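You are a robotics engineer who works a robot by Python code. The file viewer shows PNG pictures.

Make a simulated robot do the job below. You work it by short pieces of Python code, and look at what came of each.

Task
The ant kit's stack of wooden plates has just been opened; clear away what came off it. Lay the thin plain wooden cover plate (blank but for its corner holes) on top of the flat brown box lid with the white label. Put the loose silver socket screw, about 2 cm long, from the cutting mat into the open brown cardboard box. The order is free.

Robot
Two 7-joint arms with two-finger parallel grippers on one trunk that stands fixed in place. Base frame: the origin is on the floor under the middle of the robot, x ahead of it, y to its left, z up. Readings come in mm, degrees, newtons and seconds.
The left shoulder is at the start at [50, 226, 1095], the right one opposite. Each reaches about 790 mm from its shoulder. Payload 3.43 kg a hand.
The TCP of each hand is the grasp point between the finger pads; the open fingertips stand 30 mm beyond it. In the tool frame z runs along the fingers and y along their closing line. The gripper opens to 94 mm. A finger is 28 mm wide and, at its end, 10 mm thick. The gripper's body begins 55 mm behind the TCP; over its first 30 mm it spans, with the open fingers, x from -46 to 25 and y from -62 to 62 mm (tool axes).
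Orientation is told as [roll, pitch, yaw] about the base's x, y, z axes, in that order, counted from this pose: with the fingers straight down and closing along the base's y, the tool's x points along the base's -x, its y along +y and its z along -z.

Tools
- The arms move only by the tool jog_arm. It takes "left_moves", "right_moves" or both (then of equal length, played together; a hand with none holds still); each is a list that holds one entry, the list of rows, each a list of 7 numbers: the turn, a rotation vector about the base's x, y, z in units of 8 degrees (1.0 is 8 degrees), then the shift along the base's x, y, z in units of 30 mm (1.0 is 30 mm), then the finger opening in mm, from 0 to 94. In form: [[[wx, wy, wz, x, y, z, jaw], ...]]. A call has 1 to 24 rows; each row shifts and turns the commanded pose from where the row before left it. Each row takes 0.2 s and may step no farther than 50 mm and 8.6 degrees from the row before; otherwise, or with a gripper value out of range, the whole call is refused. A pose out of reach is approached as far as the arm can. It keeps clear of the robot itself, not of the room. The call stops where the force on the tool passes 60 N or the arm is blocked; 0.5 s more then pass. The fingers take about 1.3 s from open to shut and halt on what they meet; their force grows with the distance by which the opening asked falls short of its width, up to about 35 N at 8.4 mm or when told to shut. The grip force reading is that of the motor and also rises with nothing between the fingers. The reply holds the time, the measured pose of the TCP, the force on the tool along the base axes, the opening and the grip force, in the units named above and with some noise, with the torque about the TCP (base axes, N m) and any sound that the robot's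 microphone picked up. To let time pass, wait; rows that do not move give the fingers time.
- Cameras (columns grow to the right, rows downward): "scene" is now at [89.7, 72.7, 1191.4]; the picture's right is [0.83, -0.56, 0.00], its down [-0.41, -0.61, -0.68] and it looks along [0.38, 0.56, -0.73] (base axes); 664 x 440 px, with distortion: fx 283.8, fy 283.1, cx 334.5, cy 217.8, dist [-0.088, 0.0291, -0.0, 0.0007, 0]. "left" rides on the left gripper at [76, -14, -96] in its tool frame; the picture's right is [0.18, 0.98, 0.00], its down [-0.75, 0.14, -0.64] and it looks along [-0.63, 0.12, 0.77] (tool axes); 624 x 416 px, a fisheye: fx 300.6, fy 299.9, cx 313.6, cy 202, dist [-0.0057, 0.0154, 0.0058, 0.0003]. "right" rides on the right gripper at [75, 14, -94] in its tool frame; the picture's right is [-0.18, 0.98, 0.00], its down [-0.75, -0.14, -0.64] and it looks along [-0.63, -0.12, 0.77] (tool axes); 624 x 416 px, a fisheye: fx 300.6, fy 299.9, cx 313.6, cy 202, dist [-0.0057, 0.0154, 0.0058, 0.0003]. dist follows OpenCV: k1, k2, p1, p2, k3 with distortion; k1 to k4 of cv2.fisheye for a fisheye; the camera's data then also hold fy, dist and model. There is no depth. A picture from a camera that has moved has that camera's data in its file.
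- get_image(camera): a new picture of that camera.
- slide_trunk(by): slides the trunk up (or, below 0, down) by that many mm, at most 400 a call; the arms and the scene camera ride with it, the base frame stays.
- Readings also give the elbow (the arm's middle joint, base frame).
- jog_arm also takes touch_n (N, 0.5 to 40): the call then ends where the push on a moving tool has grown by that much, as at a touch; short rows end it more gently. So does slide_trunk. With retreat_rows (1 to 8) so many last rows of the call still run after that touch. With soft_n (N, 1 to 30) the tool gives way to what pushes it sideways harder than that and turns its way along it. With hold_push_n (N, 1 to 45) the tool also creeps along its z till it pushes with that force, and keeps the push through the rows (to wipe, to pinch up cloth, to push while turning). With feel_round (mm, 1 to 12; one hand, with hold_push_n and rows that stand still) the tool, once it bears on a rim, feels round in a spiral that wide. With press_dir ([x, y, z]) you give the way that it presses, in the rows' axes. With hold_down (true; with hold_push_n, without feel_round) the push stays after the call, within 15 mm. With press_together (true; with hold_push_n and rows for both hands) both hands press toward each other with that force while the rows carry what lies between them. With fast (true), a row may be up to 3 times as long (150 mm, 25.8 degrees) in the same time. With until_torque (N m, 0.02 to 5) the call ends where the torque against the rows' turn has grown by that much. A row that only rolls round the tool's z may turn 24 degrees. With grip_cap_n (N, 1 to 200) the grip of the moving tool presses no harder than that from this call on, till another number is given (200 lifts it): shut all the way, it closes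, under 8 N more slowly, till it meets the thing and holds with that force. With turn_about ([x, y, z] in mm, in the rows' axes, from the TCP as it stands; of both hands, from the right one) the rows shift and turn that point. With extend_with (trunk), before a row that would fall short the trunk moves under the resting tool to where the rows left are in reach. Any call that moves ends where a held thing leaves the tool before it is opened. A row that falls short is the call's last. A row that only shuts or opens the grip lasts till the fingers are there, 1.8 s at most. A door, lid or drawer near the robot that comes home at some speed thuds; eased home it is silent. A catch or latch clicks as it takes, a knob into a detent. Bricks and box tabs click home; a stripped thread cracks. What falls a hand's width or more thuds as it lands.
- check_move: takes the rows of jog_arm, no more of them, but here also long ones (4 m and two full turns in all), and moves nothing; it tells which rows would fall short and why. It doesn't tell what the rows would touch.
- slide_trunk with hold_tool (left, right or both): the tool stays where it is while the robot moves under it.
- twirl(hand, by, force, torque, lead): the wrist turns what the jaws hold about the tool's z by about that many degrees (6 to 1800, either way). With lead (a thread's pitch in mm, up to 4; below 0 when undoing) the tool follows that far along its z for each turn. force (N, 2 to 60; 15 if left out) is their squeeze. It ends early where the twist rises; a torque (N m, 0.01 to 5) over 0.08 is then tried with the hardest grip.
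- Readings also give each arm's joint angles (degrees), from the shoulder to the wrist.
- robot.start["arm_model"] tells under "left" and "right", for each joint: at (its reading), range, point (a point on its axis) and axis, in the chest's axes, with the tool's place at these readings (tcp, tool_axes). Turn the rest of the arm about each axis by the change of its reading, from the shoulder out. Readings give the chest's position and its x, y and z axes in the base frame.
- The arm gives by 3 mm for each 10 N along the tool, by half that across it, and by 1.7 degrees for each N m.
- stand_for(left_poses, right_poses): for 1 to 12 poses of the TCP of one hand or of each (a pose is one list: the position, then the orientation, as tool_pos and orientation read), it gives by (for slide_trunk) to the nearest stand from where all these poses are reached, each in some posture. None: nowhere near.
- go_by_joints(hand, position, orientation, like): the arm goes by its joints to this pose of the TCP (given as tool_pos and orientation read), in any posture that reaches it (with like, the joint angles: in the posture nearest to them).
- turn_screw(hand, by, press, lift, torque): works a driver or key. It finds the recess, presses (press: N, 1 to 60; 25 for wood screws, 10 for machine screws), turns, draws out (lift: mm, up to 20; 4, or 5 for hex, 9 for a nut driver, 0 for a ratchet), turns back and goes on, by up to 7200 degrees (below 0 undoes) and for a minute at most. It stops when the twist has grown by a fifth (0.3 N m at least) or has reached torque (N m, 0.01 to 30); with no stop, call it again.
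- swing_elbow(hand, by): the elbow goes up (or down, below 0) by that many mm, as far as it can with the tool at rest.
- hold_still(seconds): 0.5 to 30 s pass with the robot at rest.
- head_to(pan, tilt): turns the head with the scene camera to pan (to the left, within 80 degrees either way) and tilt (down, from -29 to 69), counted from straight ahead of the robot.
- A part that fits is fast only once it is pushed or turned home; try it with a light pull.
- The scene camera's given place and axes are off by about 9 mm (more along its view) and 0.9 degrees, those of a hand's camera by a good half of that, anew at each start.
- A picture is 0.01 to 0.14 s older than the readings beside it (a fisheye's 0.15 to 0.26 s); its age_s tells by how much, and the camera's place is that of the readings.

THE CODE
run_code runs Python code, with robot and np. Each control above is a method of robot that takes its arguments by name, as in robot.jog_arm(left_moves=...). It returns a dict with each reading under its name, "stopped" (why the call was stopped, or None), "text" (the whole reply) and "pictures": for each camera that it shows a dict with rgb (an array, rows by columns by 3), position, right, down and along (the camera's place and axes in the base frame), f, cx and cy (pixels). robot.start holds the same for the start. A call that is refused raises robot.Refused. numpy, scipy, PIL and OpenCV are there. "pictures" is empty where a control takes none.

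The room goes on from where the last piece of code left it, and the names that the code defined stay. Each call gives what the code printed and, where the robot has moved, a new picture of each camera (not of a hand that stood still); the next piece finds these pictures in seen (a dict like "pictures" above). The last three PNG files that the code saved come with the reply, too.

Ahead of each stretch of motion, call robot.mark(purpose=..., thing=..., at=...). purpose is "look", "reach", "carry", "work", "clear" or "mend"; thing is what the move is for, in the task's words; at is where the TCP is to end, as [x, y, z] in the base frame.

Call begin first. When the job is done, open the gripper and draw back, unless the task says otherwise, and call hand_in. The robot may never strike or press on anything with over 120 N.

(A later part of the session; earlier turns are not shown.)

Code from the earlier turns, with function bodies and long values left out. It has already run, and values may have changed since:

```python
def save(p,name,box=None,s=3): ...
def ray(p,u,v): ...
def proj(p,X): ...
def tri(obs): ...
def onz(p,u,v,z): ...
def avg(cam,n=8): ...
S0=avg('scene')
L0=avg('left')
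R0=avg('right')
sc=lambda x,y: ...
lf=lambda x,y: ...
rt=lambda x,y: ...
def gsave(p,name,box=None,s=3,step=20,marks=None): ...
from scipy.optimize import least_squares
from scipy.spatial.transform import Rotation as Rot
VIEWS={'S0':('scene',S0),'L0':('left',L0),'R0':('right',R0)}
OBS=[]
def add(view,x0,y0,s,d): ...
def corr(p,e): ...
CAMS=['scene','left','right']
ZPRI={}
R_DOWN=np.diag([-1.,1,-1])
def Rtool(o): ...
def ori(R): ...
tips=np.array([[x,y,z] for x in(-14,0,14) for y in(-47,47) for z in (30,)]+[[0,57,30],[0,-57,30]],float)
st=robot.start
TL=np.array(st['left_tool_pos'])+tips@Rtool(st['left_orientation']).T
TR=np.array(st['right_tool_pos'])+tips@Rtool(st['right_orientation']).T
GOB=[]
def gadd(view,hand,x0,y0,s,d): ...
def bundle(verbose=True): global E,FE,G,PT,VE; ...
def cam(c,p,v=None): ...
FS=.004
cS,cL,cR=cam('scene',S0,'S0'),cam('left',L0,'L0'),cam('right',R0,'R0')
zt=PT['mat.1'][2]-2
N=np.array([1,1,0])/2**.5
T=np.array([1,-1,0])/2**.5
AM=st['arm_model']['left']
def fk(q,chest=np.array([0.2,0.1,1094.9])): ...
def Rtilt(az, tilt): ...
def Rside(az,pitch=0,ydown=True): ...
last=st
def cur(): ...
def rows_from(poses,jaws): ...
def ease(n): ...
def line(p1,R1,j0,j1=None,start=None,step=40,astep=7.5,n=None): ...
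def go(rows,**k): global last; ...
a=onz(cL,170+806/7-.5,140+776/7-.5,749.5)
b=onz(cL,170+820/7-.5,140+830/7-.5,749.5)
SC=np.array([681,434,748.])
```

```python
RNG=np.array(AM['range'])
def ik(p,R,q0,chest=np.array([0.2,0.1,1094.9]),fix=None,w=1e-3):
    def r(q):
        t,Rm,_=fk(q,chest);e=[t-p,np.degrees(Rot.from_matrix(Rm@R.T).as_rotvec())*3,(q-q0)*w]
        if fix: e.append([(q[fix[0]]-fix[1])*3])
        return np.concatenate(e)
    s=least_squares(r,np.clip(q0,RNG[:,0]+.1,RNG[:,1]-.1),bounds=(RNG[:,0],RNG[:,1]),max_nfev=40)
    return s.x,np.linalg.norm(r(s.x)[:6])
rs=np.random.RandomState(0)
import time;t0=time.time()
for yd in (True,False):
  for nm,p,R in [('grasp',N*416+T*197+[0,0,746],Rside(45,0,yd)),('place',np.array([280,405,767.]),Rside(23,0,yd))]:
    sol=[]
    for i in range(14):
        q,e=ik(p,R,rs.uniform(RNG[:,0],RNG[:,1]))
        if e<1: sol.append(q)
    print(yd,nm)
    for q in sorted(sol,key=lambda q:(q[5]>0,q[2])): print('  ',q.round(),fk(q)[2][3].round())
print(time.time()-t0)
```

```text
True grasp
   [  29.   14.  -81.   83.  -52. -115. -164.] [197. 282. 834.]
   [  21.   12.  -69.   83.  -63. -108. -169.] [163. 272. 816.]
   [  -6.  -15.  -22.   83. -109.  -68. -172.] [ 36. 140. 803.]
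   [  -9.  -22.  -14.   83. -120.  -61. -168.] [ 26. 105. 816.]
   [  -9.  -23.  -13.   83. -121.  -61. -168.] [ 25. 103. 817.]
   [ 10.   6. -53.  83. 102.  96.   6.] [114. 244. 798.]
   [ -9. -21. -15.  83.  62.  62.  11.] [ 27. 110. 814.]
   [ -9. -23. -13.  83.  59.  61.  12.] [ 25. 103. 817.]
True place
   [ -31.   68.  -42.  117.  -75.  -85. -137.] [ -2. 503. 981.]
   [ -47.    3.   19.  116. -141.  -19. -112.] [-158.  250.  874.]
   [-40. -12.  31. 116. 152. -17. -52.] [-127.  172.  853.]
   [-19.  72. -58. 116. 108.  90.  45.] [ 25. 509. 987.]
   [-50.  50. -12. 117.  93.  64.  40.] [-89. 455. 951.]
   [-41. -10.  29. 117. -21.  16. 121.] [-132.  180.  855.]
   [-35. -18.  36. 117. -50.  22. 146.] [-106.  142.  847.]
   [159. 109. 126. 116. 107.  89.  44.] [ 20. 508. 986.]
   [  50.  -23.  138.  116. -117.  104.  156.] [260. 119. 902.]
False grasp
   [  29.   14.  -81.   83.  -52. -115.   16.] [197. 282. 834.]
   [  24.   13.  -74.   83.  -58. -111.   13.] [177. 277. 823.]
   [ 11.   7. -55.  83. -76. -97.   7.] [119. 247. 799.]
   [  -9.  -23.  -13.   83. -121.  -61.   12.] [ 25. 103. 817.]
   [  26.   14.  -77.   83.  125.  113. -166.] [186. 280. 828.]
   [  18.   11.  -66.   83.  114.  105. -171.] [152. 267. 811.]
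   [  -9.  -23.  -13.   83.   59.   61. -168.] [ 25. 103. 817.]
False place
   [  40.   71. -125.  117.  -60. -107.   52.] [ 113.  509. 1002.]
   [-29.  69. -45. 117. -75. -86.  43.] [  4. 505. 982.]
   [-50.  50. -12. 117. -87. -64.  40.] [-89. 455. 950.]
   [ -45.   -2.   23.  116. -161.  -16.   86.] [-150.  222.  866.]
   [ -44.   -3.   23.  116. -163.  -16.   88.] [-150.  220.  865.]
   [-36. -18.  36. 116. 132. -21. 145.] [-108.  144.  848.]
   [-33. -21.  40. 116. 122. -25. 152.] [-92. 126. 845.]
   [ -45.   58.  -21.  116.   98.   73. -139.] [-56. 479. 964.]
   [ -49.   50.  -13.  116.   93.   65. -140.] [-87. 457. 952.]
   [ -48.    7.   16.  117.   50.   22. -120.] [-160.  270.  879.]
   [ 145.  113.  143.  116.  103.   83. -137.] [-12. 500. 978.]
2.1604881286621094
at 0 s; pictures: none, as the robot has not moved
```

```python
robot.mark(purpose="look",thing="the room above the cutting mat",at=[336,418,1006])
r=robot.head_to(pan=52,tilt=28);print(r['text'])
```

```text
clock: 1.2
left_tool_pos: [336.1, 418.1, 1005.9]
left_orientation: [0.0, 0.0, 0.0]
left_wrist_force: [0.3, 0.6, -0.5]
left_ft_torque: [-0.01, 0.02, 0.03]
left_gripper_width: 93.9
left_finger_force: 0.1
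left_joint angles: [42.2, 84.1, -19.1, 114.0, 95.6, -112.9, 28.2]
left_elbow: [87.9, 526.0, 1080.2]
right_tool_pos: [342.7, 48.5, 1099.2]
right_orientation: [0.0, 0.0, 0.0]
right_wrist_force: [-0.2, -0.4, -0.3]
right_ft_torque: [-0.01, -0.01, 0.01]
right_gripper_width: 94.0
right_finger_force: 0.0
right_joint angles: [108.5, 4.6, -73.2, 91.5, -70.3, 106.9, -87.4]
right_elbow: [339.8, -230.5, 1197.4]
trunk travel left (down, up): [-122.0, 144.0]
chest position: [0.2, 0.1, 1094.9]
chest axes: [[1.0, 0.0, 0.0], [0.0, 1.0, 0.0], [0.0, 0.0, 1.0]]
head pan, tilt: [52.0, 28.1]
at 1 s; pictures: scene
```

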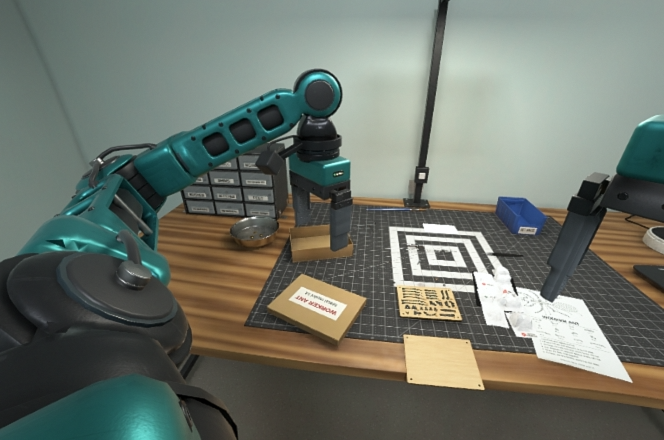

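```python
S1=avg('scene',4)
Rs=Rtilt(16,29);pg=SC-Rs@[12,0,30];pp=pg-60*Rs[:,2]
rows=line(pp,Rs,94,30);print(len(rows),robot.check_move(left_moves=[rows])['text'])
robot.mark(purpose="reach",thing="silver socket screw",at=pg.round().tolist())
go(rows)
L1=avg('left',6);L1=avg('left',6)
gsave(L1,'a.png',(150,0,480,260),5,marks=proj(cam('left',L1),[PT[k] for k in PT if k.startswith('mat')]))
```

```text
11 every row is in reach
clock: 4.1
left_tool_pos: [650.9, 421.9, 831.7]
left_orientation: [0.1, -29.1, 16.1]
left_wrist_force: [0.0, -0.6, -0.5]
left_ft_torque: [0.01, -0.02, -0.04]
left_gripper_width: 29.4
left_finger_force: 0.0
left_joint angles: [57.5, 37.4, -39.5, 55.3, 42.2, -69.7, 21.4]
left_elbow: [267.8, 397.8, 975.0]
right_tool_pos: [342.8, 48.5, 1099.2]
right_orientation: [0.0, 0.0, 0.0]
right_wrist_force: [-0.4, -0.1, 0.1]
right_ft_torque: [0.0, 0.03, 0.02]
right_gripper_width: 94.0
right_finger_force: 0.0
right_joint angles: [108.4, 4.6, -73.3, 91.6, -70.3, 106.8, -87.4]
right_elbow: [339.8, -230.5, 1197.4]
left joints allow a turn about the tool's z of: [200.0, -200.0]
trunk travel left (down, up): [-122.0, 144.0]
chest position: [-0.3, 0.4, 1096.1]
chest axes: [[1.0, 0.0, 0.0], [0.0, 1.0, 0.0], [0.0, 0.0, 1.0]]
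head pan, tilt: [52.0, 28.1]
at 4 s; pictures: scene, left, a.png
```

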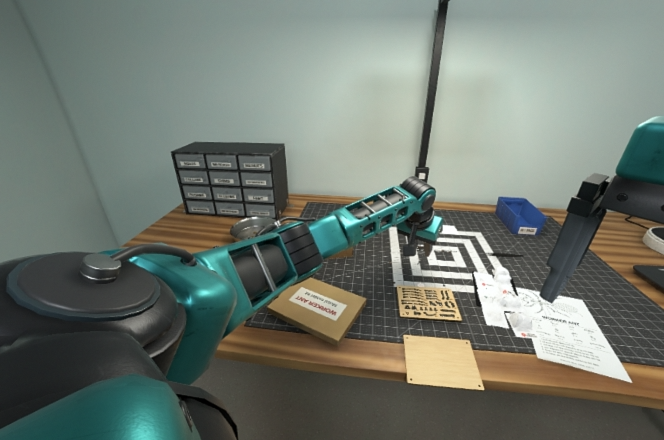

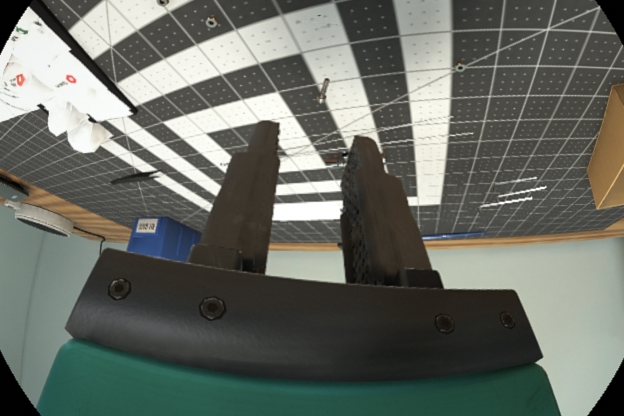

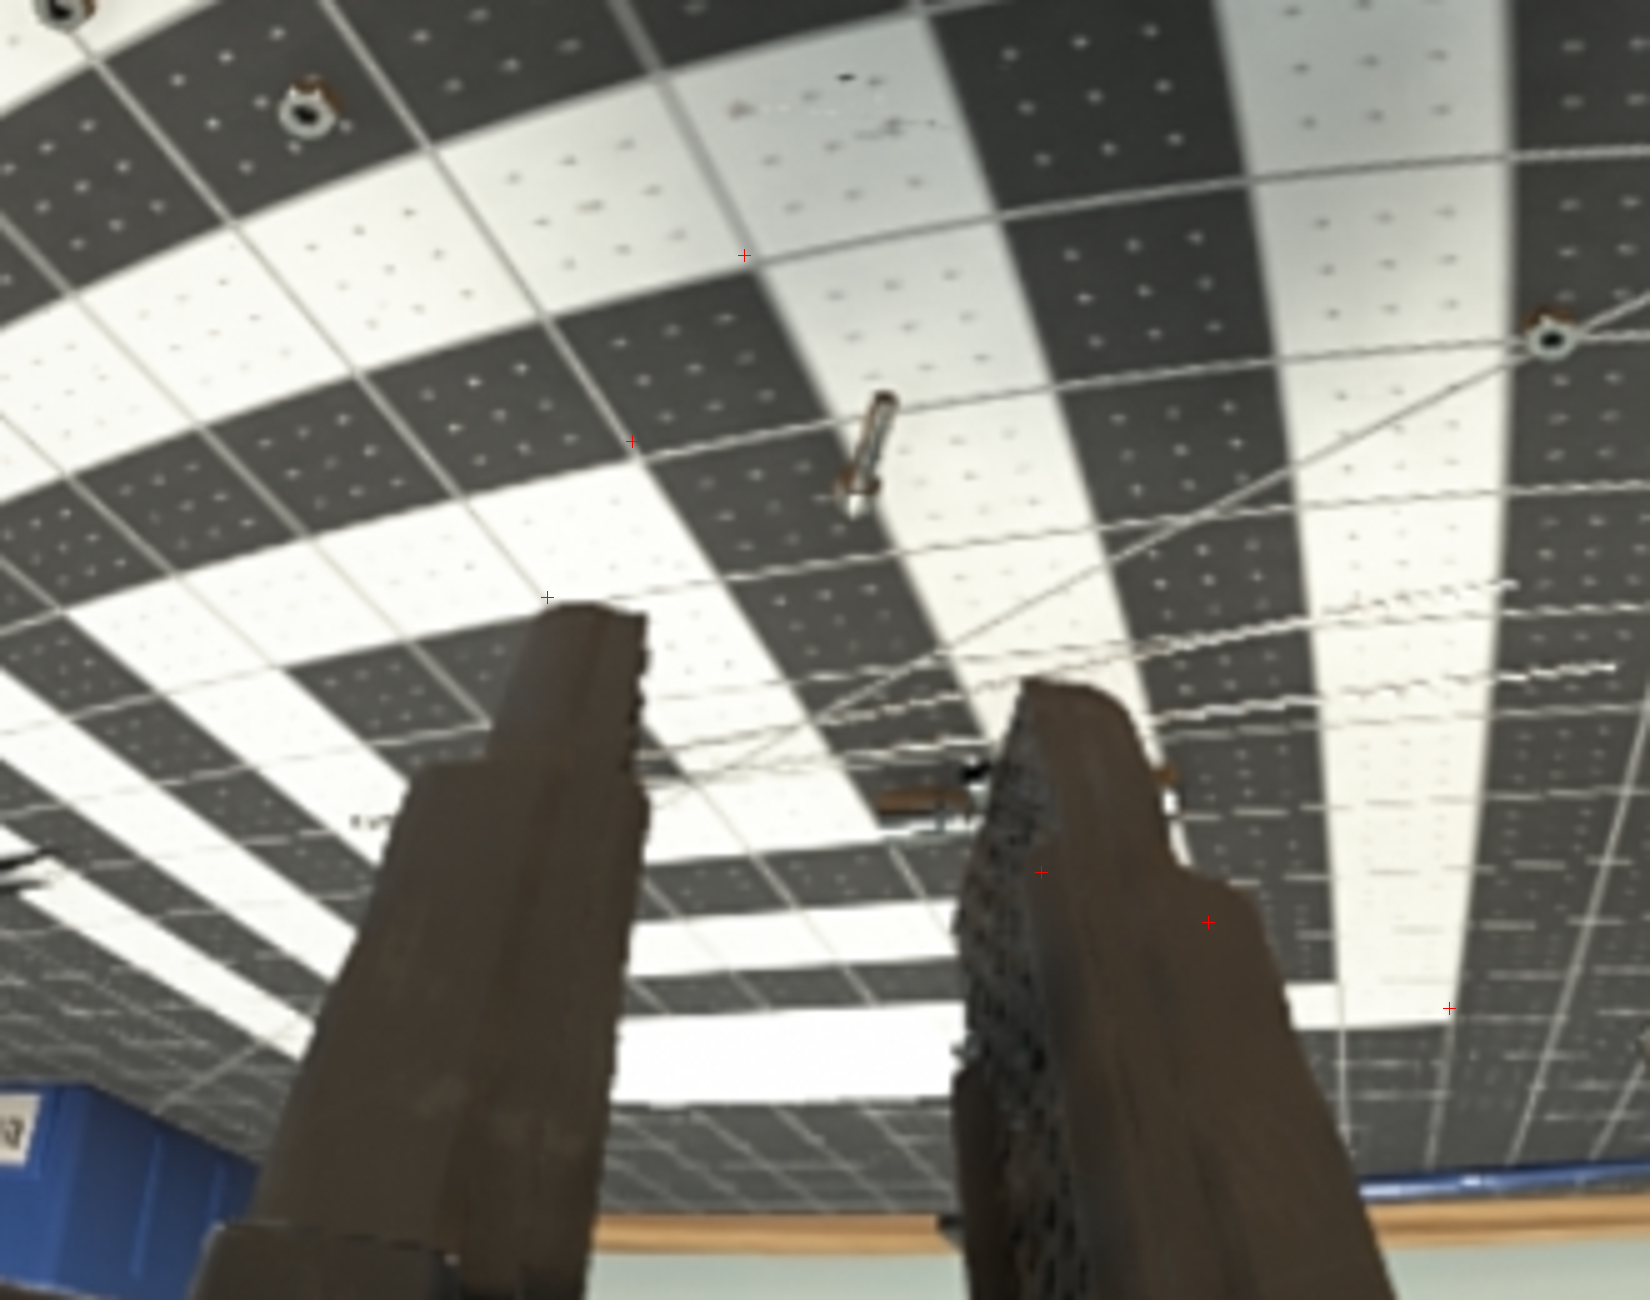

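```python
VIEWS['L1']=('left',L1)
add('L1',150,0,5,{'mat.2':(921,12),'mat.3':(755,267),'mat.4':(643,460),'mat.f0':(1453,1022),'mat.f1':(1337,982)})
OBS[:]=[(v,'nut' if n=='mat.dot' else n,u,w) for v,n,u,w in OBS]
add('L1',150,0,5,{'mat.4r':(63,612),'mat.5r':(281,670),'mat.f4':(882,838),'nut':(62,4)})
add('S0',370,95,9,{'mat.4r':(1064,639),'mat.5r':(963,579),'mat.f4':(686,420)})
bundle()
c1=cam('left',L1,'L1')
gsave(L1,'a.png',(300,65,350,115),20)
for a,b in [('mat.1','mat.5'),('mat.1','mat.f1'),('mat.4','mat.4r'),('mat.4','mat.f4')]: print(np.linalg.norm(PT[a]-PT[b]))
zm=PT['mat.1'][2]
a=onz(c1,150+885/5-.5,399/5-.5,zm+1.5);b=onz(c1,150+855/5-.5,500/5-.5,zm+2.75);print(a,b,np.degrees(np.arctan2(*(b-a)[1::-1])),np.linalg.norm(b-a))
p,R=cur()
for u,v,y in [(150+647/5-.5,616/5-.5,-14.7),(150+1025/5-.5,678/5-.5,14.7)]:
    o,d=ray(c1,u,v);o=R.T@(o-p);d=R.T@d;print(o,o+d*(29-o[2])/d[2])
print(pp,fk(last['left_joint angles'],np.array(last['chest position']))[0])
```

```text
rms 0.22232946085349958 cost 37.807015269293544 G [ 23.3  21.6  39.3 -64.2  13.3  28.2] f [-0.002  -0.0017  0.0001]
[-0.2 -0.2  0.1 -0.2  0.3 -0.5 -0.5  1.   1.1  0.3  0.6  0.5 -0.2 -0.2
  0.1  0.  -0.1  0.3 -0.   0.1  1.1 -0.3 -0.6 -0.3 -0.3  1.2 -0.4  0.3
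 -0.1 -1.   0.5 -0.3 -0.  -0.3]
bad ('R0', 'mat.f1') [ 1. -0.]
scene [ 3.24  3.28 -0.51  0.42 -0.06 -0.37]
left [-0.1   0.16 12.05 -0.21  0.24  0.2 ]
right [ -1.99  -5.17 -16.56   0.44   0.5    0.58]
bb.l [401.8 649.8 750.9] [1.6 1.8 2.3]
bb.r [554.1 571.6 750.9] [2.  1.5 2.3]
bt.fl [458.5 758.7 789.4] [1.8 2.6 2.2]
bt.fr [610.9 683.5 789.4] [2.4 3.1 2.2]
bt.nl [402.4 649.3 789.4] [1.6 1.8 2.2]
bt.nr [555.3 573.4 789.4] [2.  1.5 2.2]
lid.a [333.8 358.4 767.9] [1.6 0.6 1.7]
lid.b [454.9 409.8 767.9] [1.6 0.7 1.7]
lid.c [384.8 572.6 767.9] [1.5 1.  1.7]
lid.d [264.3 521.5 767.9] [1.6 0.8 1.7]
lid.la [359.7 399.6 767.9] [1.5 0.6 1.7]
lid.lb [406.7 419.7 767.9] [1.6 0.7 1.7]
lid.lc [358.8 531.5 767.9] [1.5 0.8 1.7]
lid.ld [312.2 511.5 767.9] [1.5 0.8 1.7]
mat.1 [586.6 410.9 751.3] [1.6 0.8 1.6]
mat.2 [622.1 410.5 751.3] [1.5 0.7 1.6]
mat.3 [658.6 410.5 751.3] [1.6 0.7 1.6]
mat.4 [693.9 410.9 751.3] [1.7 0.8 1.6]
mat.4r [766.4 338.4 751.3] [2.1 0.9 1.6]
mat.5 [731.5 410.8 751.3] [2.  1.  1.6]
mat.5r [766.8 375.2 751.3] [2.1 0.9 1.6]
mat.f0 [765.1 627.2 751.3] [2.1 1.9 1.6]
mat.f1 [764.7 589.  751.3] [2.1 1.8 1.6]
mat.f2 [763.7 555.1 751.3] [2.3 1.8 1.6]
mat.f3 [765.3 516.4 751.3] [2.3 1.7 1.6]
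mat.f4 [765.3 481.4 751.3] [2.1 1.2 1.6]
nut [651.  334.8 752.9] [1.7 0.8 1.7]
pl.fl [455.2 289.9 749.6] [1.8 1.  1.8]
pl.fr [540.1 207.3 749.6] [2.3 1.2 1.8]
pl.nl [391.9 226.6 749.6] [1.7 0.7 1.8]
pl.nr [474.4 144.2 749.6] [1.8 0.8 1.8]
screw [678.2 434.1 752.2] [2.3 1.1 2.2]
144.93581296279157
251.88088328028692
102.52543115308467
100.33959407988134
[668.3019122  430.99007452 752.78062337] [684.69531435 435.55280884 754.03062337] 15.553346380392707 17.06237611606128
[ 68.6720969  -13.52941362 -87.47221258] [ 13.06314019 -17.31041504  29.        ]
[ 68.6720969  -13.52941362 -87.47221258] [13.12132945 15.81524902 29.        ]
[649.14625848 424.8660866  832.53348909] [650.51272034 421.58132234 832.85403438]
at 4 s; pictures: a.png
```

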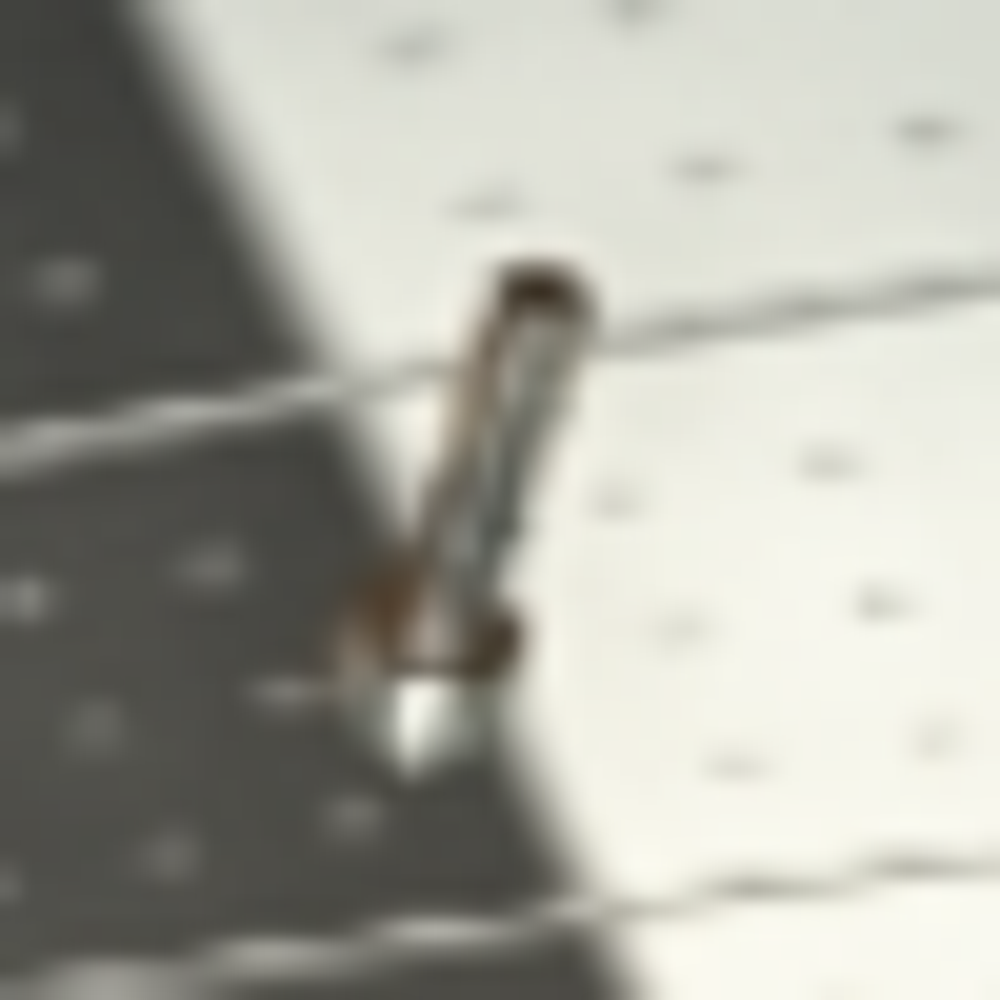

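```python
GOB[:]=[(v,t,R,k,u,w,47.) for v,t,R,k,u,w in GOB]
def gadd2(view,x0,y0,s,d):
    t,R=cur()
    for k,(x,y) in d.items(): GOB.append((view,t,R,k,x0+x/s-.5,y0+y/s-.5,last['left_gripper_width']/2))
gadd2('L1',150,0,5,{'t-':(647,616),'t+':(1025,678)})
GRID={'mat.1':(1,1),'mat.2':(2,2),'mat.3':(3,3),'mat.4':(4,4),'mat.5':(5,5),'mat.f0':(0,12),'mat.f1':(1,11),'mat.f2':(2,10),'mat.f3':(3,9),'mat.f4':(4,8),'mat.4r':(8,4),'mat.5r':(7,5)}
def bundle(verbose=True):
    global E,PT,VE,G,FE
    names=sorted({o[1] for o in OBS});groups=sorted({n.split('.')[0] for n in names});vs=list(VIEWS)
    x0=[np.zeros(18),np.zeros(6*len(vs)),np.full(len(groups),750.)]
    for n in names:
        o=[o for o in OBS if o[1]==n][0];x0.append(onz(VIEWS[o[0]][1],o[2],o[3],750)[:2])
    x0.append([25,25,47,-65,12.5,29,1,0,0,0])
    x0=np.concatenate(x0);n1=18+6*len(vs);n2=n1+len(groups)
    def un(x):
        E={c:x[6*i:6*i+6] for i,c in enumerate(CAMS)}
        VE={v:x[18+6*i:24+6*i] for i,v in enumerate(vs)}
        Z=dict(zip(groups,x[n1:n2]))
        return E,VE,{n:np.r_[x[n2+2*i:n2+2*i+2],Z[n.split('.')[0]]] for i,n in enumerate(names)},Z
    def res(x):
        E,VE,PT,Z=un(x);C={v:corr(p,E[c]+VE[v]) for v,(c,p) in VIEWS.items()}
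        g=x[-10:-3];fe=dict(zip(CAMS,x[-3:]))
        for v,(c,p) in VIEWS.items(): C[v]['f']*=1+fe[c];C[v]['fy']*=1+fe[c]
        F=lambda h:{'s-2':[g[0],-g[2],g[3]],'s-1':[g[0],-g[1],g[3]],'s+1':[g[0],g[1],g[3]],'s+2':[g[0],g[2],g[3]],'t-':[g[4],-h-g[6],g[5]],'t+':[g[4],h+g[6],g[5]]}
        r=[(proj(C[v],PT[n])[0]-[u,w])/0.4 for v,n,u,w in OBS]
        r+=[(proj(C[v],t+R@F(h)[k])[0]-[u,w])/(.7 if k[0]=='t' and v[0]=='L' else 1.2 if k[0]=='t' else .6) for v,t,R,k,u,w,h in GOB]
        r+=[E['scene']/[5,5,12,.55,.55,.55],E['left']/[3,3,10,.32,.32,.32],E['right']/[3,3,10,.32,.32,.32]]
        r+=[VE[v]/[.5,.5,.5,.08,.08,.08] for v in vs]
        r+=[[(Z[g_]-z)/s] for g_,(z,s) in ZPRI.items()]
        r+=[[(g[4]-12.5)/1.5,(g[5]-29)/1.2],x[-3:]/FS]
        return np.concatenate(r)
    s=least_squares(res,x0,loss='soft_l1',f_scale=2,x_scale='jac')
    E,VE,PT,Z=un(s.x);sd=np.sqrt(np.diag(np.linalg.pinv(s.jac.T@s.jac)));_,_,SD,_=un(sd)
    G=s.x[-10:-3];FE=dict(zip(CAMS,s.x[-3:]))
    rr=res(s.x);r=rr[:2*len(OBS)].reshape(-1,2)*.4
    print('rms',np.sqrt((r**2).mean()),'cost',s.cost,'G',G.round(1),'f',s.x[-3:].round(4));print(rr[2*len(OBS):2*len(OBS)+2*len(GOB)].round(1))
    for o,e in zip(OBS,r):
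        if np.hypot(*e)>1: print('bad',o[:2],e.round(1))
    for c in CAMS: print(c,E[c].round(2))
    if verbose:
        for n in names: print(n,PT[n].round(1),SD[n].round(1))
bundle()
c1=cam('left',L1,'L1');zm=PT['mat.1'][2]
for a,b in [('mat.1','mat.5'),('mat.1','mat.f1'),('mat.4','mat.4r'),('mat.4','mat.f4')]: print(np.linalg.norm(PT[a]-PT[b]))
sa=onz(c1,300+543/20-.5,65+295/20-.5,zm+1.5);sb=onz(c1,300+415/20-.5,65+705/20-.5,zm+2.75);print(sa,sb,np.degrees(np.arctan2(*(sb-sa)[1::-1])),np.linalg.norm(sb-sa))
```

```text
rms 0.21850280739595618 cost 37.59138522288957 G [ 24.1  21.9  39.8 -67.8  12.7  29.4   2.3] f [-0.0017 -0.0014  0.0013]
[-0.2 -0.2 -0.  -0.2  0.2 -0.6 -0.3  0.9 -0.1  0.5  0.9  0.7 -0.1 -0.1
  0.1  0.1 -0.3  0.3 -0.2  0.1  0.9 -0.6  0.8 -0.9  0.1  1.2 -0.2  0.2
 -0.2 -1.2  0.2 -0.6  0.3  1.2  0.6 -0.  -0.2 -0.1]
bad ('R0', 'mat.f1') [ 1.  -0.1]
scene [ 2.82  0.8  -4.16  0.31 -0.21 -0.2 ]
left [0.23 1.84 8.17 0.02 0.22 0.27]
right [ -2.    -3.51 -20.97   0.66   0.43   0.56]
bb.l [399.3 649.6 754. ] [1.6 1.8 2.3]
bb.r [551.1 570.8 754. ] [2.  1.5 2.3]
bt.fl [456.2 758.2 792.6] [1.7 2.5 2.1]
bt.fr [607.6 681.6 792.6] [2.3 3.  2.1]
bt.nl [400.2 649.2 792.6] [1.5 1.7 2.1]
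bt.nr [552.4 572.6 792.6] [2.  1.5 2.1]
lid.a [331.1 358.2 771.6] [1.5 0.6 1.7]
lid.b [451.9 409.3 771.6] [1.6 0.6 1.7]
lid.c [382.2 572.1 771.6] [1.5 0.9 1.7]
lid.d [261.8 521.4 771.6] [1.5 0.7 1.7]
lid.la [356.9 399.3 771.6] [1.5 0.5 1.7]
lid.lb [403.9 419.3 771.6] [1.5 0.6 1.7]
lid.lc [356.2 531.1 771.6] [1.5 0.8 1.7]
lid.ld [309.6 511.3 771.6] [1.5 0.7 1.7]
mat.1 [583.7 410.4 753.9] [1.6 0.7 1.6]
mat.2 [618.9 409.9 753.9] [1.6 0.6 1.6]
mat.3 [655.3 409.8 753.9] [1.7 0.6 1.6]
mat.4 [690.4 410.1 753.9] [1.8 0.7 1.6]
mat.4r [762.3 337.8 753.9] [2.2 0.8 1.6]
mat.5 [727.8 410.  753.9] [2.  0.9 1.6]
mat.5r [762.6 374.5 753.9] [2.2 0.8 1.6]
mat.f0 [761.2 625.3 753.9] [2.2 1.9 1.6]
mat.f1 [760.7 587.4 753.9] [2.2 1.7 1.6]
mat.f2 [759.8 553.6 753.9] [2.4 1.7 1.6]
mat.f3 [761.4 515.1 753.9] [2.4 1.6 1.6]
mat.f4 [761.2 480.2 753.9] [2.2 1.1 1.6]
nut [647.5 334.2 755.7] [1.8 0.6 1.7]
pl.fl [452.  289.5 753.3] [1.8 0.9 1.8]
pl.fr [536.2 206.8 753.3] [2.4 1.1 1.8]
pl.nl [388.8 226.4 753.3] [1.7 0.6 1.8]
pl.nr [471.  144.1 753.3] [1.9 0.8 1.8]
screw [674.9 433.3 754.8] [2.3 1.  2.1]
144.12530205709888
250.26271370598639
102.00266109116856
99.6142291594856
[664.86211439 430.320285   755.39410049] [681.54819662 434.75517514 756.64410049] 14.884179933866164 17.310577428457027
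at 4 s; pictures: none, as the robot has not moved
```

```python
u=(sb-sa);u[2]=0;u/=np.linalg.norm(u)
tgt=sa+13*u+1.0*u;tgt[2]=753
Rs=Rtilt(15.3,28);CORN=np.array([13,0,29.5])
pg=tgt-Rs@CORN;p2=pg+[0,0,12]-2*u
print(pg,p2,robot.check_move(left_moves=[line(pg-[0,0,5],Rs,18)])['text'])
robot.mark(purpose="reach",thing="silver socket screw",at=pg.round().tolist())
go(line(p2,Rs,30,18,step=18))
L2=avg('left',6);L2=avg('left',6)
c2=cam('left',L2)
gsave(L2,'a.png',(150,0,480,260),5,marks=proj(c2,[PT[k] for k in PT if k.startswith('mat')]+[sa,sb]))
```

```text
[676.10531819 433.29074099 785.15008431] [674.17242411 432.77700908 797.15008431] every row is in reach
clock: 5.3
left_tool_pos: [672.4, 433.6, 796.5]
left_orientation: [0.0, -28.1, 15.4]
left_wrist_force: [0.2, -0.4, 0.9]
left_ft_torque: [0.02, 0.02, 0.02]
left_gripper_width: 17.7
left_finger_force: 0.0
left_joint angles: [62.4, 30.2, -39.8, 34.9, 42.9, -60.9, 11.3]
left_elbow: [297.5, 368.2, 985.1]
right_tool_pos: [342.7, 48.6, 1099.2]
right_orientation: [0.0, 0.0, 0.0]
right_wrist_force: [0.2, 0.2, 0.4]
right_ft_torque: [-0.01, 0.02, -0.03]
right_gripper_width: 94.0
right_finger_force: 0.1
right_joint angles: [108.4, 4.6, -73.3, 91.6, -70.3, 106.8, -87.4]
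right_elbow: [339.8, -230.5, 1197.4]
left joints allow a turn about the tool's z of: [180.0, -170.0]
trunk travel left (down, up): [-122.0, 144.0]
chest position: [-0.3, 0.4, 1096.1]
chest axes: [[1.0, 0.0, 0.0], [0.0, 1.0, -0.0001], [0.0, 0.0001, 1.0]]
head pan, tilt: [52.0, 28.1]
at 5 s; pictures: scene, left, a.png
```

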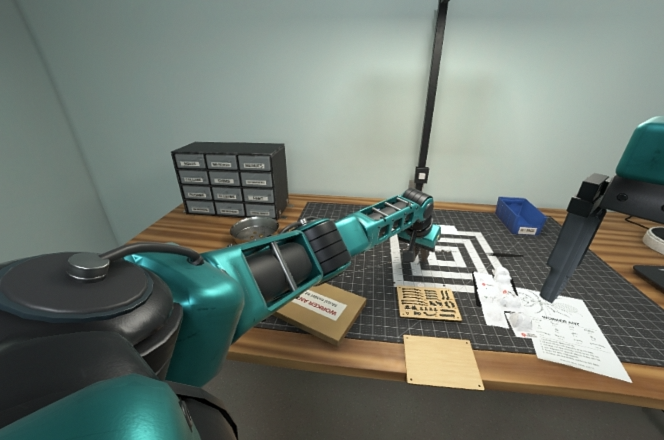

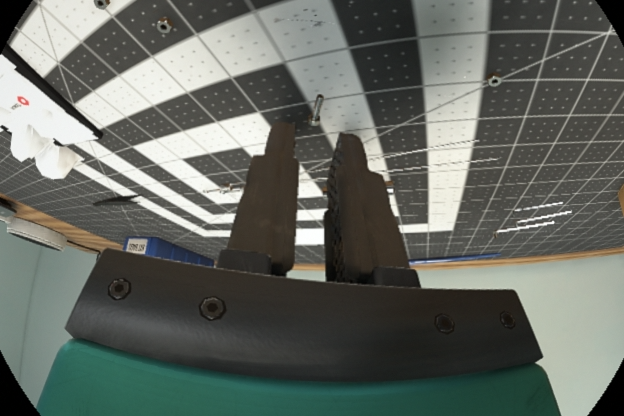

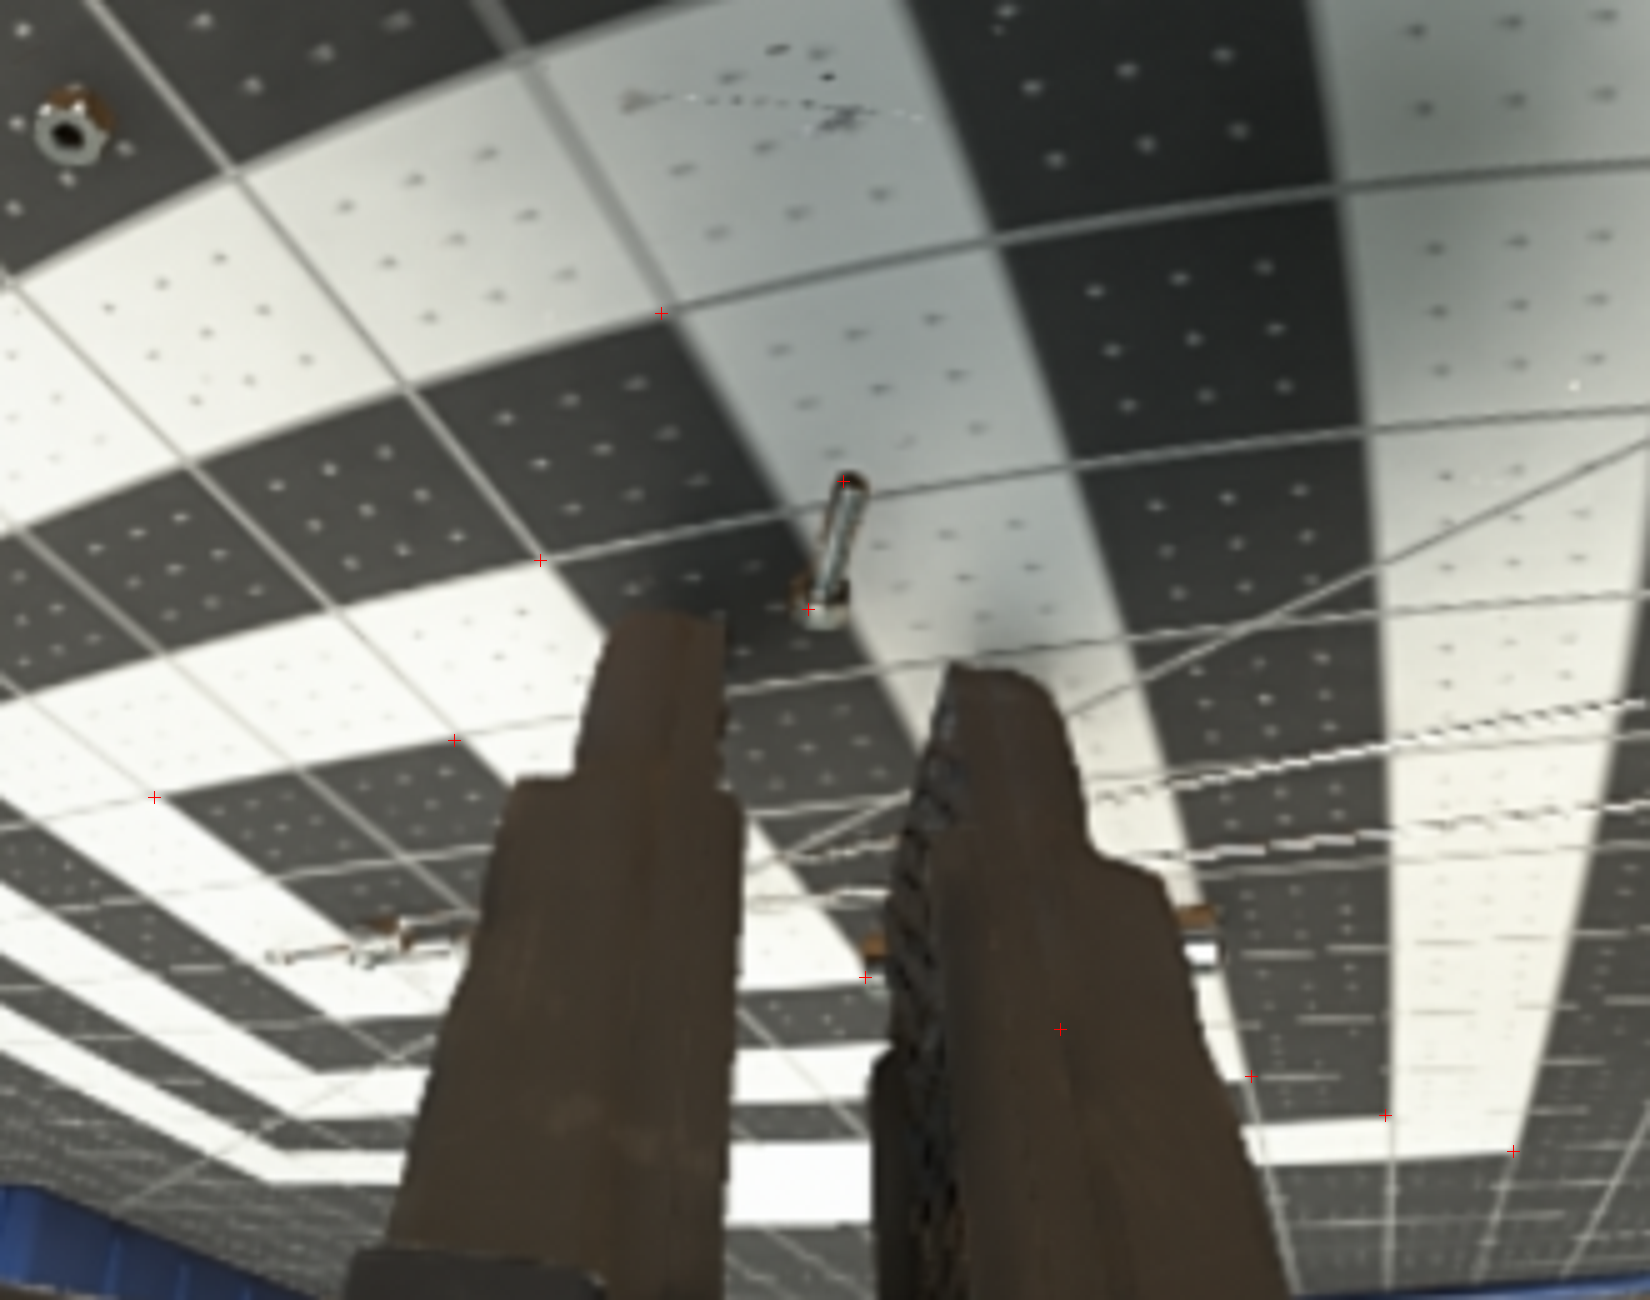

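```python
VIEWS['L2']=('left',L2)
add('L2',150,0,5,{'mat.3':(671,313),'mat.4':(544,561),'mat.5':(461,739),'mat.5r':(155,796),'mat.f0':(1515,1152),'mat.f1':(1392,1117),'nut2':(66,135),'stip':(849,484),'shead':(821,607)})
add('L1',150,0,5,{'nut2':(306,113)});add('L1',300,65,20,{'stip':(543,295),'shead':(418,690)})
gadd2('L2',150,0,5,{'t-':(725,621),'t+':(952,661)})
bundle()
p,R=cur();c2=cam('left',L2,'L2');zm=PT['mat.1'][2]
sa=onz(c2,150+849/5-.5,484/5-.5,zm+1.5);sb=onz(c2,150+821/5-.5,607/5-.5,zm+2.75)
corner=p+R@[G[4],0,G[5]];v=np.array([-u[1],u[0],0])
print(sa,sb,corner,[( ((X-corner)@u).round(1),((X-corner)@v).round(1)) for X in (sa,sb)],corner[2]-zm)
```

```text
rms 0.2207449221880515 cost 46.08650961494071 G [ 23.8  21.8  39.6 -66.7  12.8  29.    1.7] f [-0.0017 -0.0016  0.001 ]
[-0.2 -0.1 -0.  -0.2  0.3 -0.6 -0.4  0.9  0.3  0.3  1.1  0.6 -0.1 -0.1
  0.1  0.1 -0.2  0.2 -0.1  0.1  0.8 -0.6  0.4 -0.8 -0.   1.2 -0.3  0.2
 -0.1 -1.1  0.3 -0.5  0.2  0.7  2.7  0.3 -1.  -0.2 -2.   0.   0.7 -0.2]
bad ('R0', 'mat.f1') [ 1.1 -0.1]
scene [ 2.99  1.5  -2.98  0.34 -0.16 -0.24]
left [-0.06  1.37  9.48 -0.05  0.21  0.25]
right [ -2.    -3.92 -19.57   0.6    0.46   0.57]
bb.l [400.1 649.7 753.2] [1.5 1.7 2.2]
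bb.r [552.1 571.  753.2] [2.  1.5 2.2]
bt.fl [457.  758.4 791.7] [1.7 2.4 2.1]
bt.fr [608.6 682.2 791.7] [2.3 3.  2.1]
bt.nl [400.9 649.2 791.7] [1.5 1.7 2.1]
bt.nr [553.3 572.8 791.7] [1.9 1.4 2.1]
lid.a [332.  358.3 770.6] [1.5 0.6 1.6]
lid.b [452.8 409.4 770.6] [1.5 0.6 1.6]
lid.c [383.  572.3 770.6] [1.4 0.9 1.6]
lid.d [262.6 521.4 770.6] [1.5 0.7 1.6]
lid.la [357.8 399.4 770.6] [1.5 0.5 1.6]
lid.lb [404.8 419.4 770.6] [1.5 0.6 1.6]
lid.lc [357.1 531.2 770.6] [1.4 0.8 1.6]
lid.ld [310.4 511.4 770.6] [1.4 0.7 1.6]
mat.1 [584.5 410.6 753.2] [1.5 0.7 1.4]
mat.2 [619.9 410.1 753.2] [1.4 0.5 1.4]
mat.3 [656.2 410.1 753.2] [1.5 0.5 1.4]
mat.4 [691.5 410.2 753.2] [1.6 0.6 1.4]
mat.4r [763.5 338.  753.2] [2.  0.7 1.4]
mat.5 [728.5 410.3 753.2] [1.8 0.6 1.4]
mat.5r [763.7 374.5 753.2] [2.  0.6 1.4]
mat.f0 [762.3 625.6 753.2] [2.  1.7 1.4]
mat.f1 [761.8 588.1 753.2] [2.  1.5 1.4]
mat.f2 [760.9 554.  753.2] [2.2 1.6 1.4]
mat.f3 [762.4 515.5 753.2] [2.2 1.5 1.4]
mat.f4 [762.4 480.6 753.2] [2.  0.9 1.4]
nut [648.7 334.5 754.9] [1.7 0.6 1.6]
nut2 [654.2 361.2 755.3] [2.1 0.6 2.1]
pl.fl [453.  289.7 752.2] [1.8 0.9 1.7]
pl.fr [537.4 207.  752.2] [2.3 1.1 1.7]
pl.nl [389.8 226.6 752.2] [1.6 0.6 1.7]
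pl.nr [472.1 144.2 752.2] [1.8 0.7 1.7]
screw [675.8 433.6 754.1] [2.3 1.  2. ]
shead [683.4 435.7 754.6] [4.4 1.8 3.9]
stip [662.8 429.1 758.1] [4.4 1.8 4.5]
[666.18282951 430.45268065 754.72648121] [681.82712282 435.19489908 755.97648121] [674.65393956 434.22083839 764.90275134] [(np.float64(-9.2), np.float64(-1.5)), (np.float64(7.2), np.float64(-0.9))] 11.676270134033757
at 5 s; pictures: none, as the robot has not moved
```

```python
def rel(d,j,w=(0,0,0)): return [float(x) for x in np.r_[np.array(w)/8,np.array(d)/30,j]]
d=3.5*u-1.0*v+[0,0,-7]
go([rel(d/2,18)]*2+[rel([0,0,-1],18)]*10,touch_n=2.0)
L3=avg('left',4);L3=avg('left',6)
gsave(L3,'a.png',(250,70,390,190),10)
print((cur()[0]+cur()[1]@[G[4],0,G[5]]))
```

```text
clock: 7.8
left_tool_pos: [676.3, 435.0, 786.6]
left_orientation: [0.0, -28.1, 15.4]
left_wrist_force: [-0.3, 0.5, 0.6]
left_ft_torque: [-0.04, 0.03, -0.02]
left_gripper_width: 17.7
left_finger_force: 0.0
left_joint angles: [63.6, 28.0, -39.7, 29.3, 43.0, -58.1, 9.0]
left_elbow: [302.4, 359.0, 986.7]
right_tool_pos: [342.7, 48.5, 1099.2]
right_orientation: [0.0, 0.0, 0.0]
right_wrist_force: [0.2, 0.3, 0.4]
right_ft_torque: [-0.03, 0.0, -0.01]
right_gripper_width: 94.0
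right_finger_force: 0.1
right_joint angles: [108.4, 4.7, -73.2, 91.6, -70.3, 106.8, -87.4]
right_elbow: [339.8, -230.5, 1197.4]
left joints allow a turn about the tool's z of: [180.0, -170.0]
trunk travel left (down, up): [-123.0, 144.0]
chest position: [-0.4, 0.4, 1096.0]
chest axes: [[1.0, 0.0, 0.0001], [0.0, 1.0, 0.0001], [-0.0001, -0.0001, 1.0]]
head pan, tilt: [52.0, 28.1]
stopped in row 10 (left hand): the force on the tool changed by as much as was asked; the commanded pose now lies on the row's line, as far along as the tool got
[678.55393956 435.62083839 755.00275134]
at 8 s; pictures: scene, left, a.png
```

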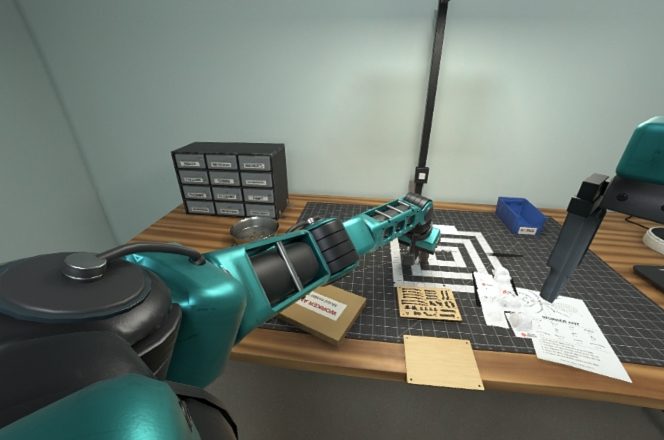

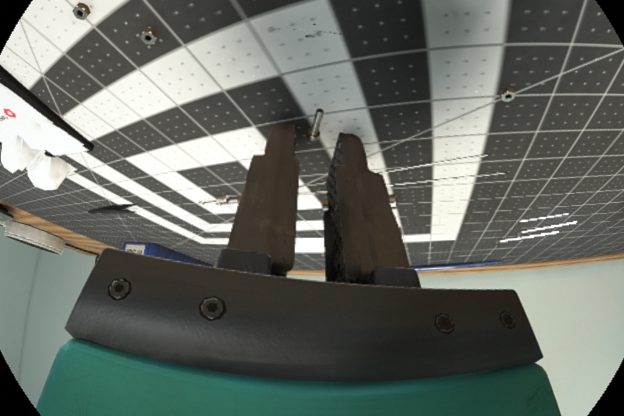

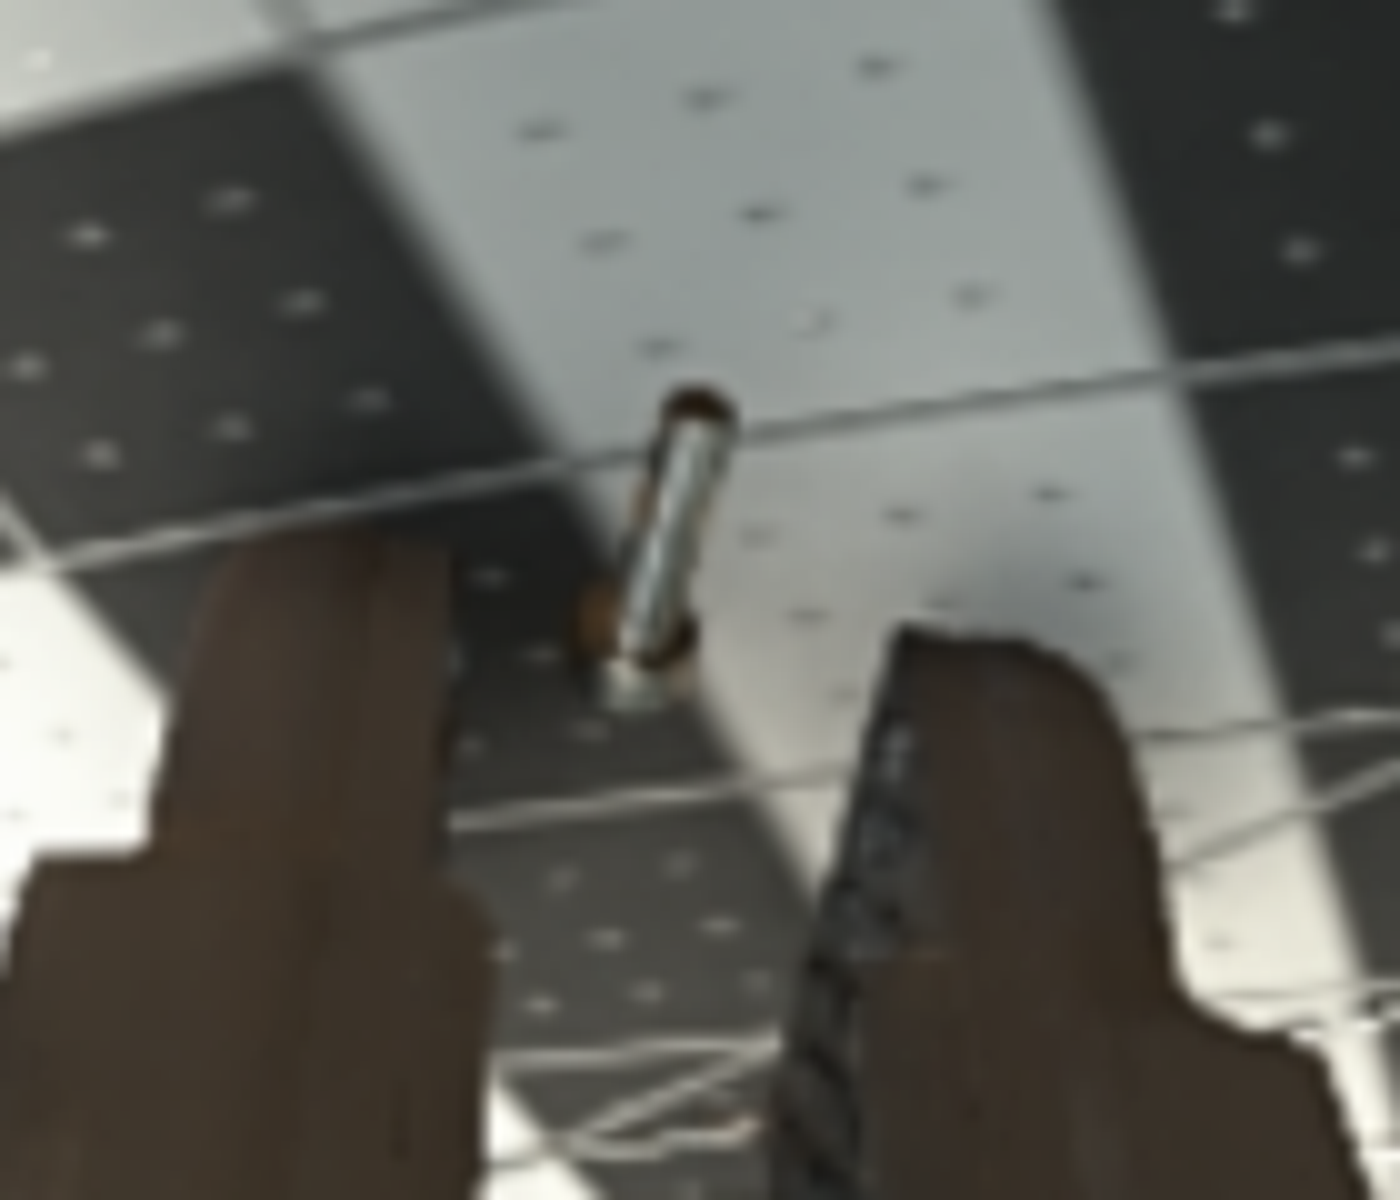

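```python
go([rel([0,0,0],0)]*3,grip_cap_n=15)
L4=avg('left',4);L4=avg('left',6)
gsave(L4,'a.png',(250,70,390,190),10)
```

```text
clock: 9.4
left_tool_pos: [676.3, 434.8, 786.7]
left_orientation: [-0.2, -27.8, 15.4]
left_wrist_force: [0.3, -0.1, 0.3]
left_mean force: [0.07, 0.05, 0.41]
left_ft_torque: [-0.03, 0.02, 0.04]
left_gripper_width: 5.0
left_finger_force: 14.9
left_joint angles: [63.9, 27.8, -39.5, 28.6, 43.2, -58.2, 8.5]
left_elbow: [305.5, 357.9, 986.6]
right_tool_pos: [342.7, 48.5, 1099.2]
right_orientation: [0.0, 0.0, 0.0]
right_wrist_force: [0.0, 0.2, 0.0]
right_mean force: [-0.01, 0.06, 0.12]
right_ft_torque: [-0.01, 0.02, -0.01]
right_gripper_width: 94.0
right_finger_force: 0.1
right_joint angles: [108.4, 4.7, -73.2, 91.6, -70.3, 106.8, -87.4]
right_elbow: [339.8, -230.5, 1197.4]
left joints allow a turn about the tool's z of: [180.0, -170.0]
trunk travel left (down, up): [-123.0, 144.0]
chest position: [-0.3, 0.4, 1096.0]
chest axes: [[1.0, 0.0, 0.0], [0.0, 1.0, 0.0], [0.0, 0.0, 1.0]]
head pan, tilt: [52.0, 28.1]
at 9 s; pictures: scene, left, a.png
```

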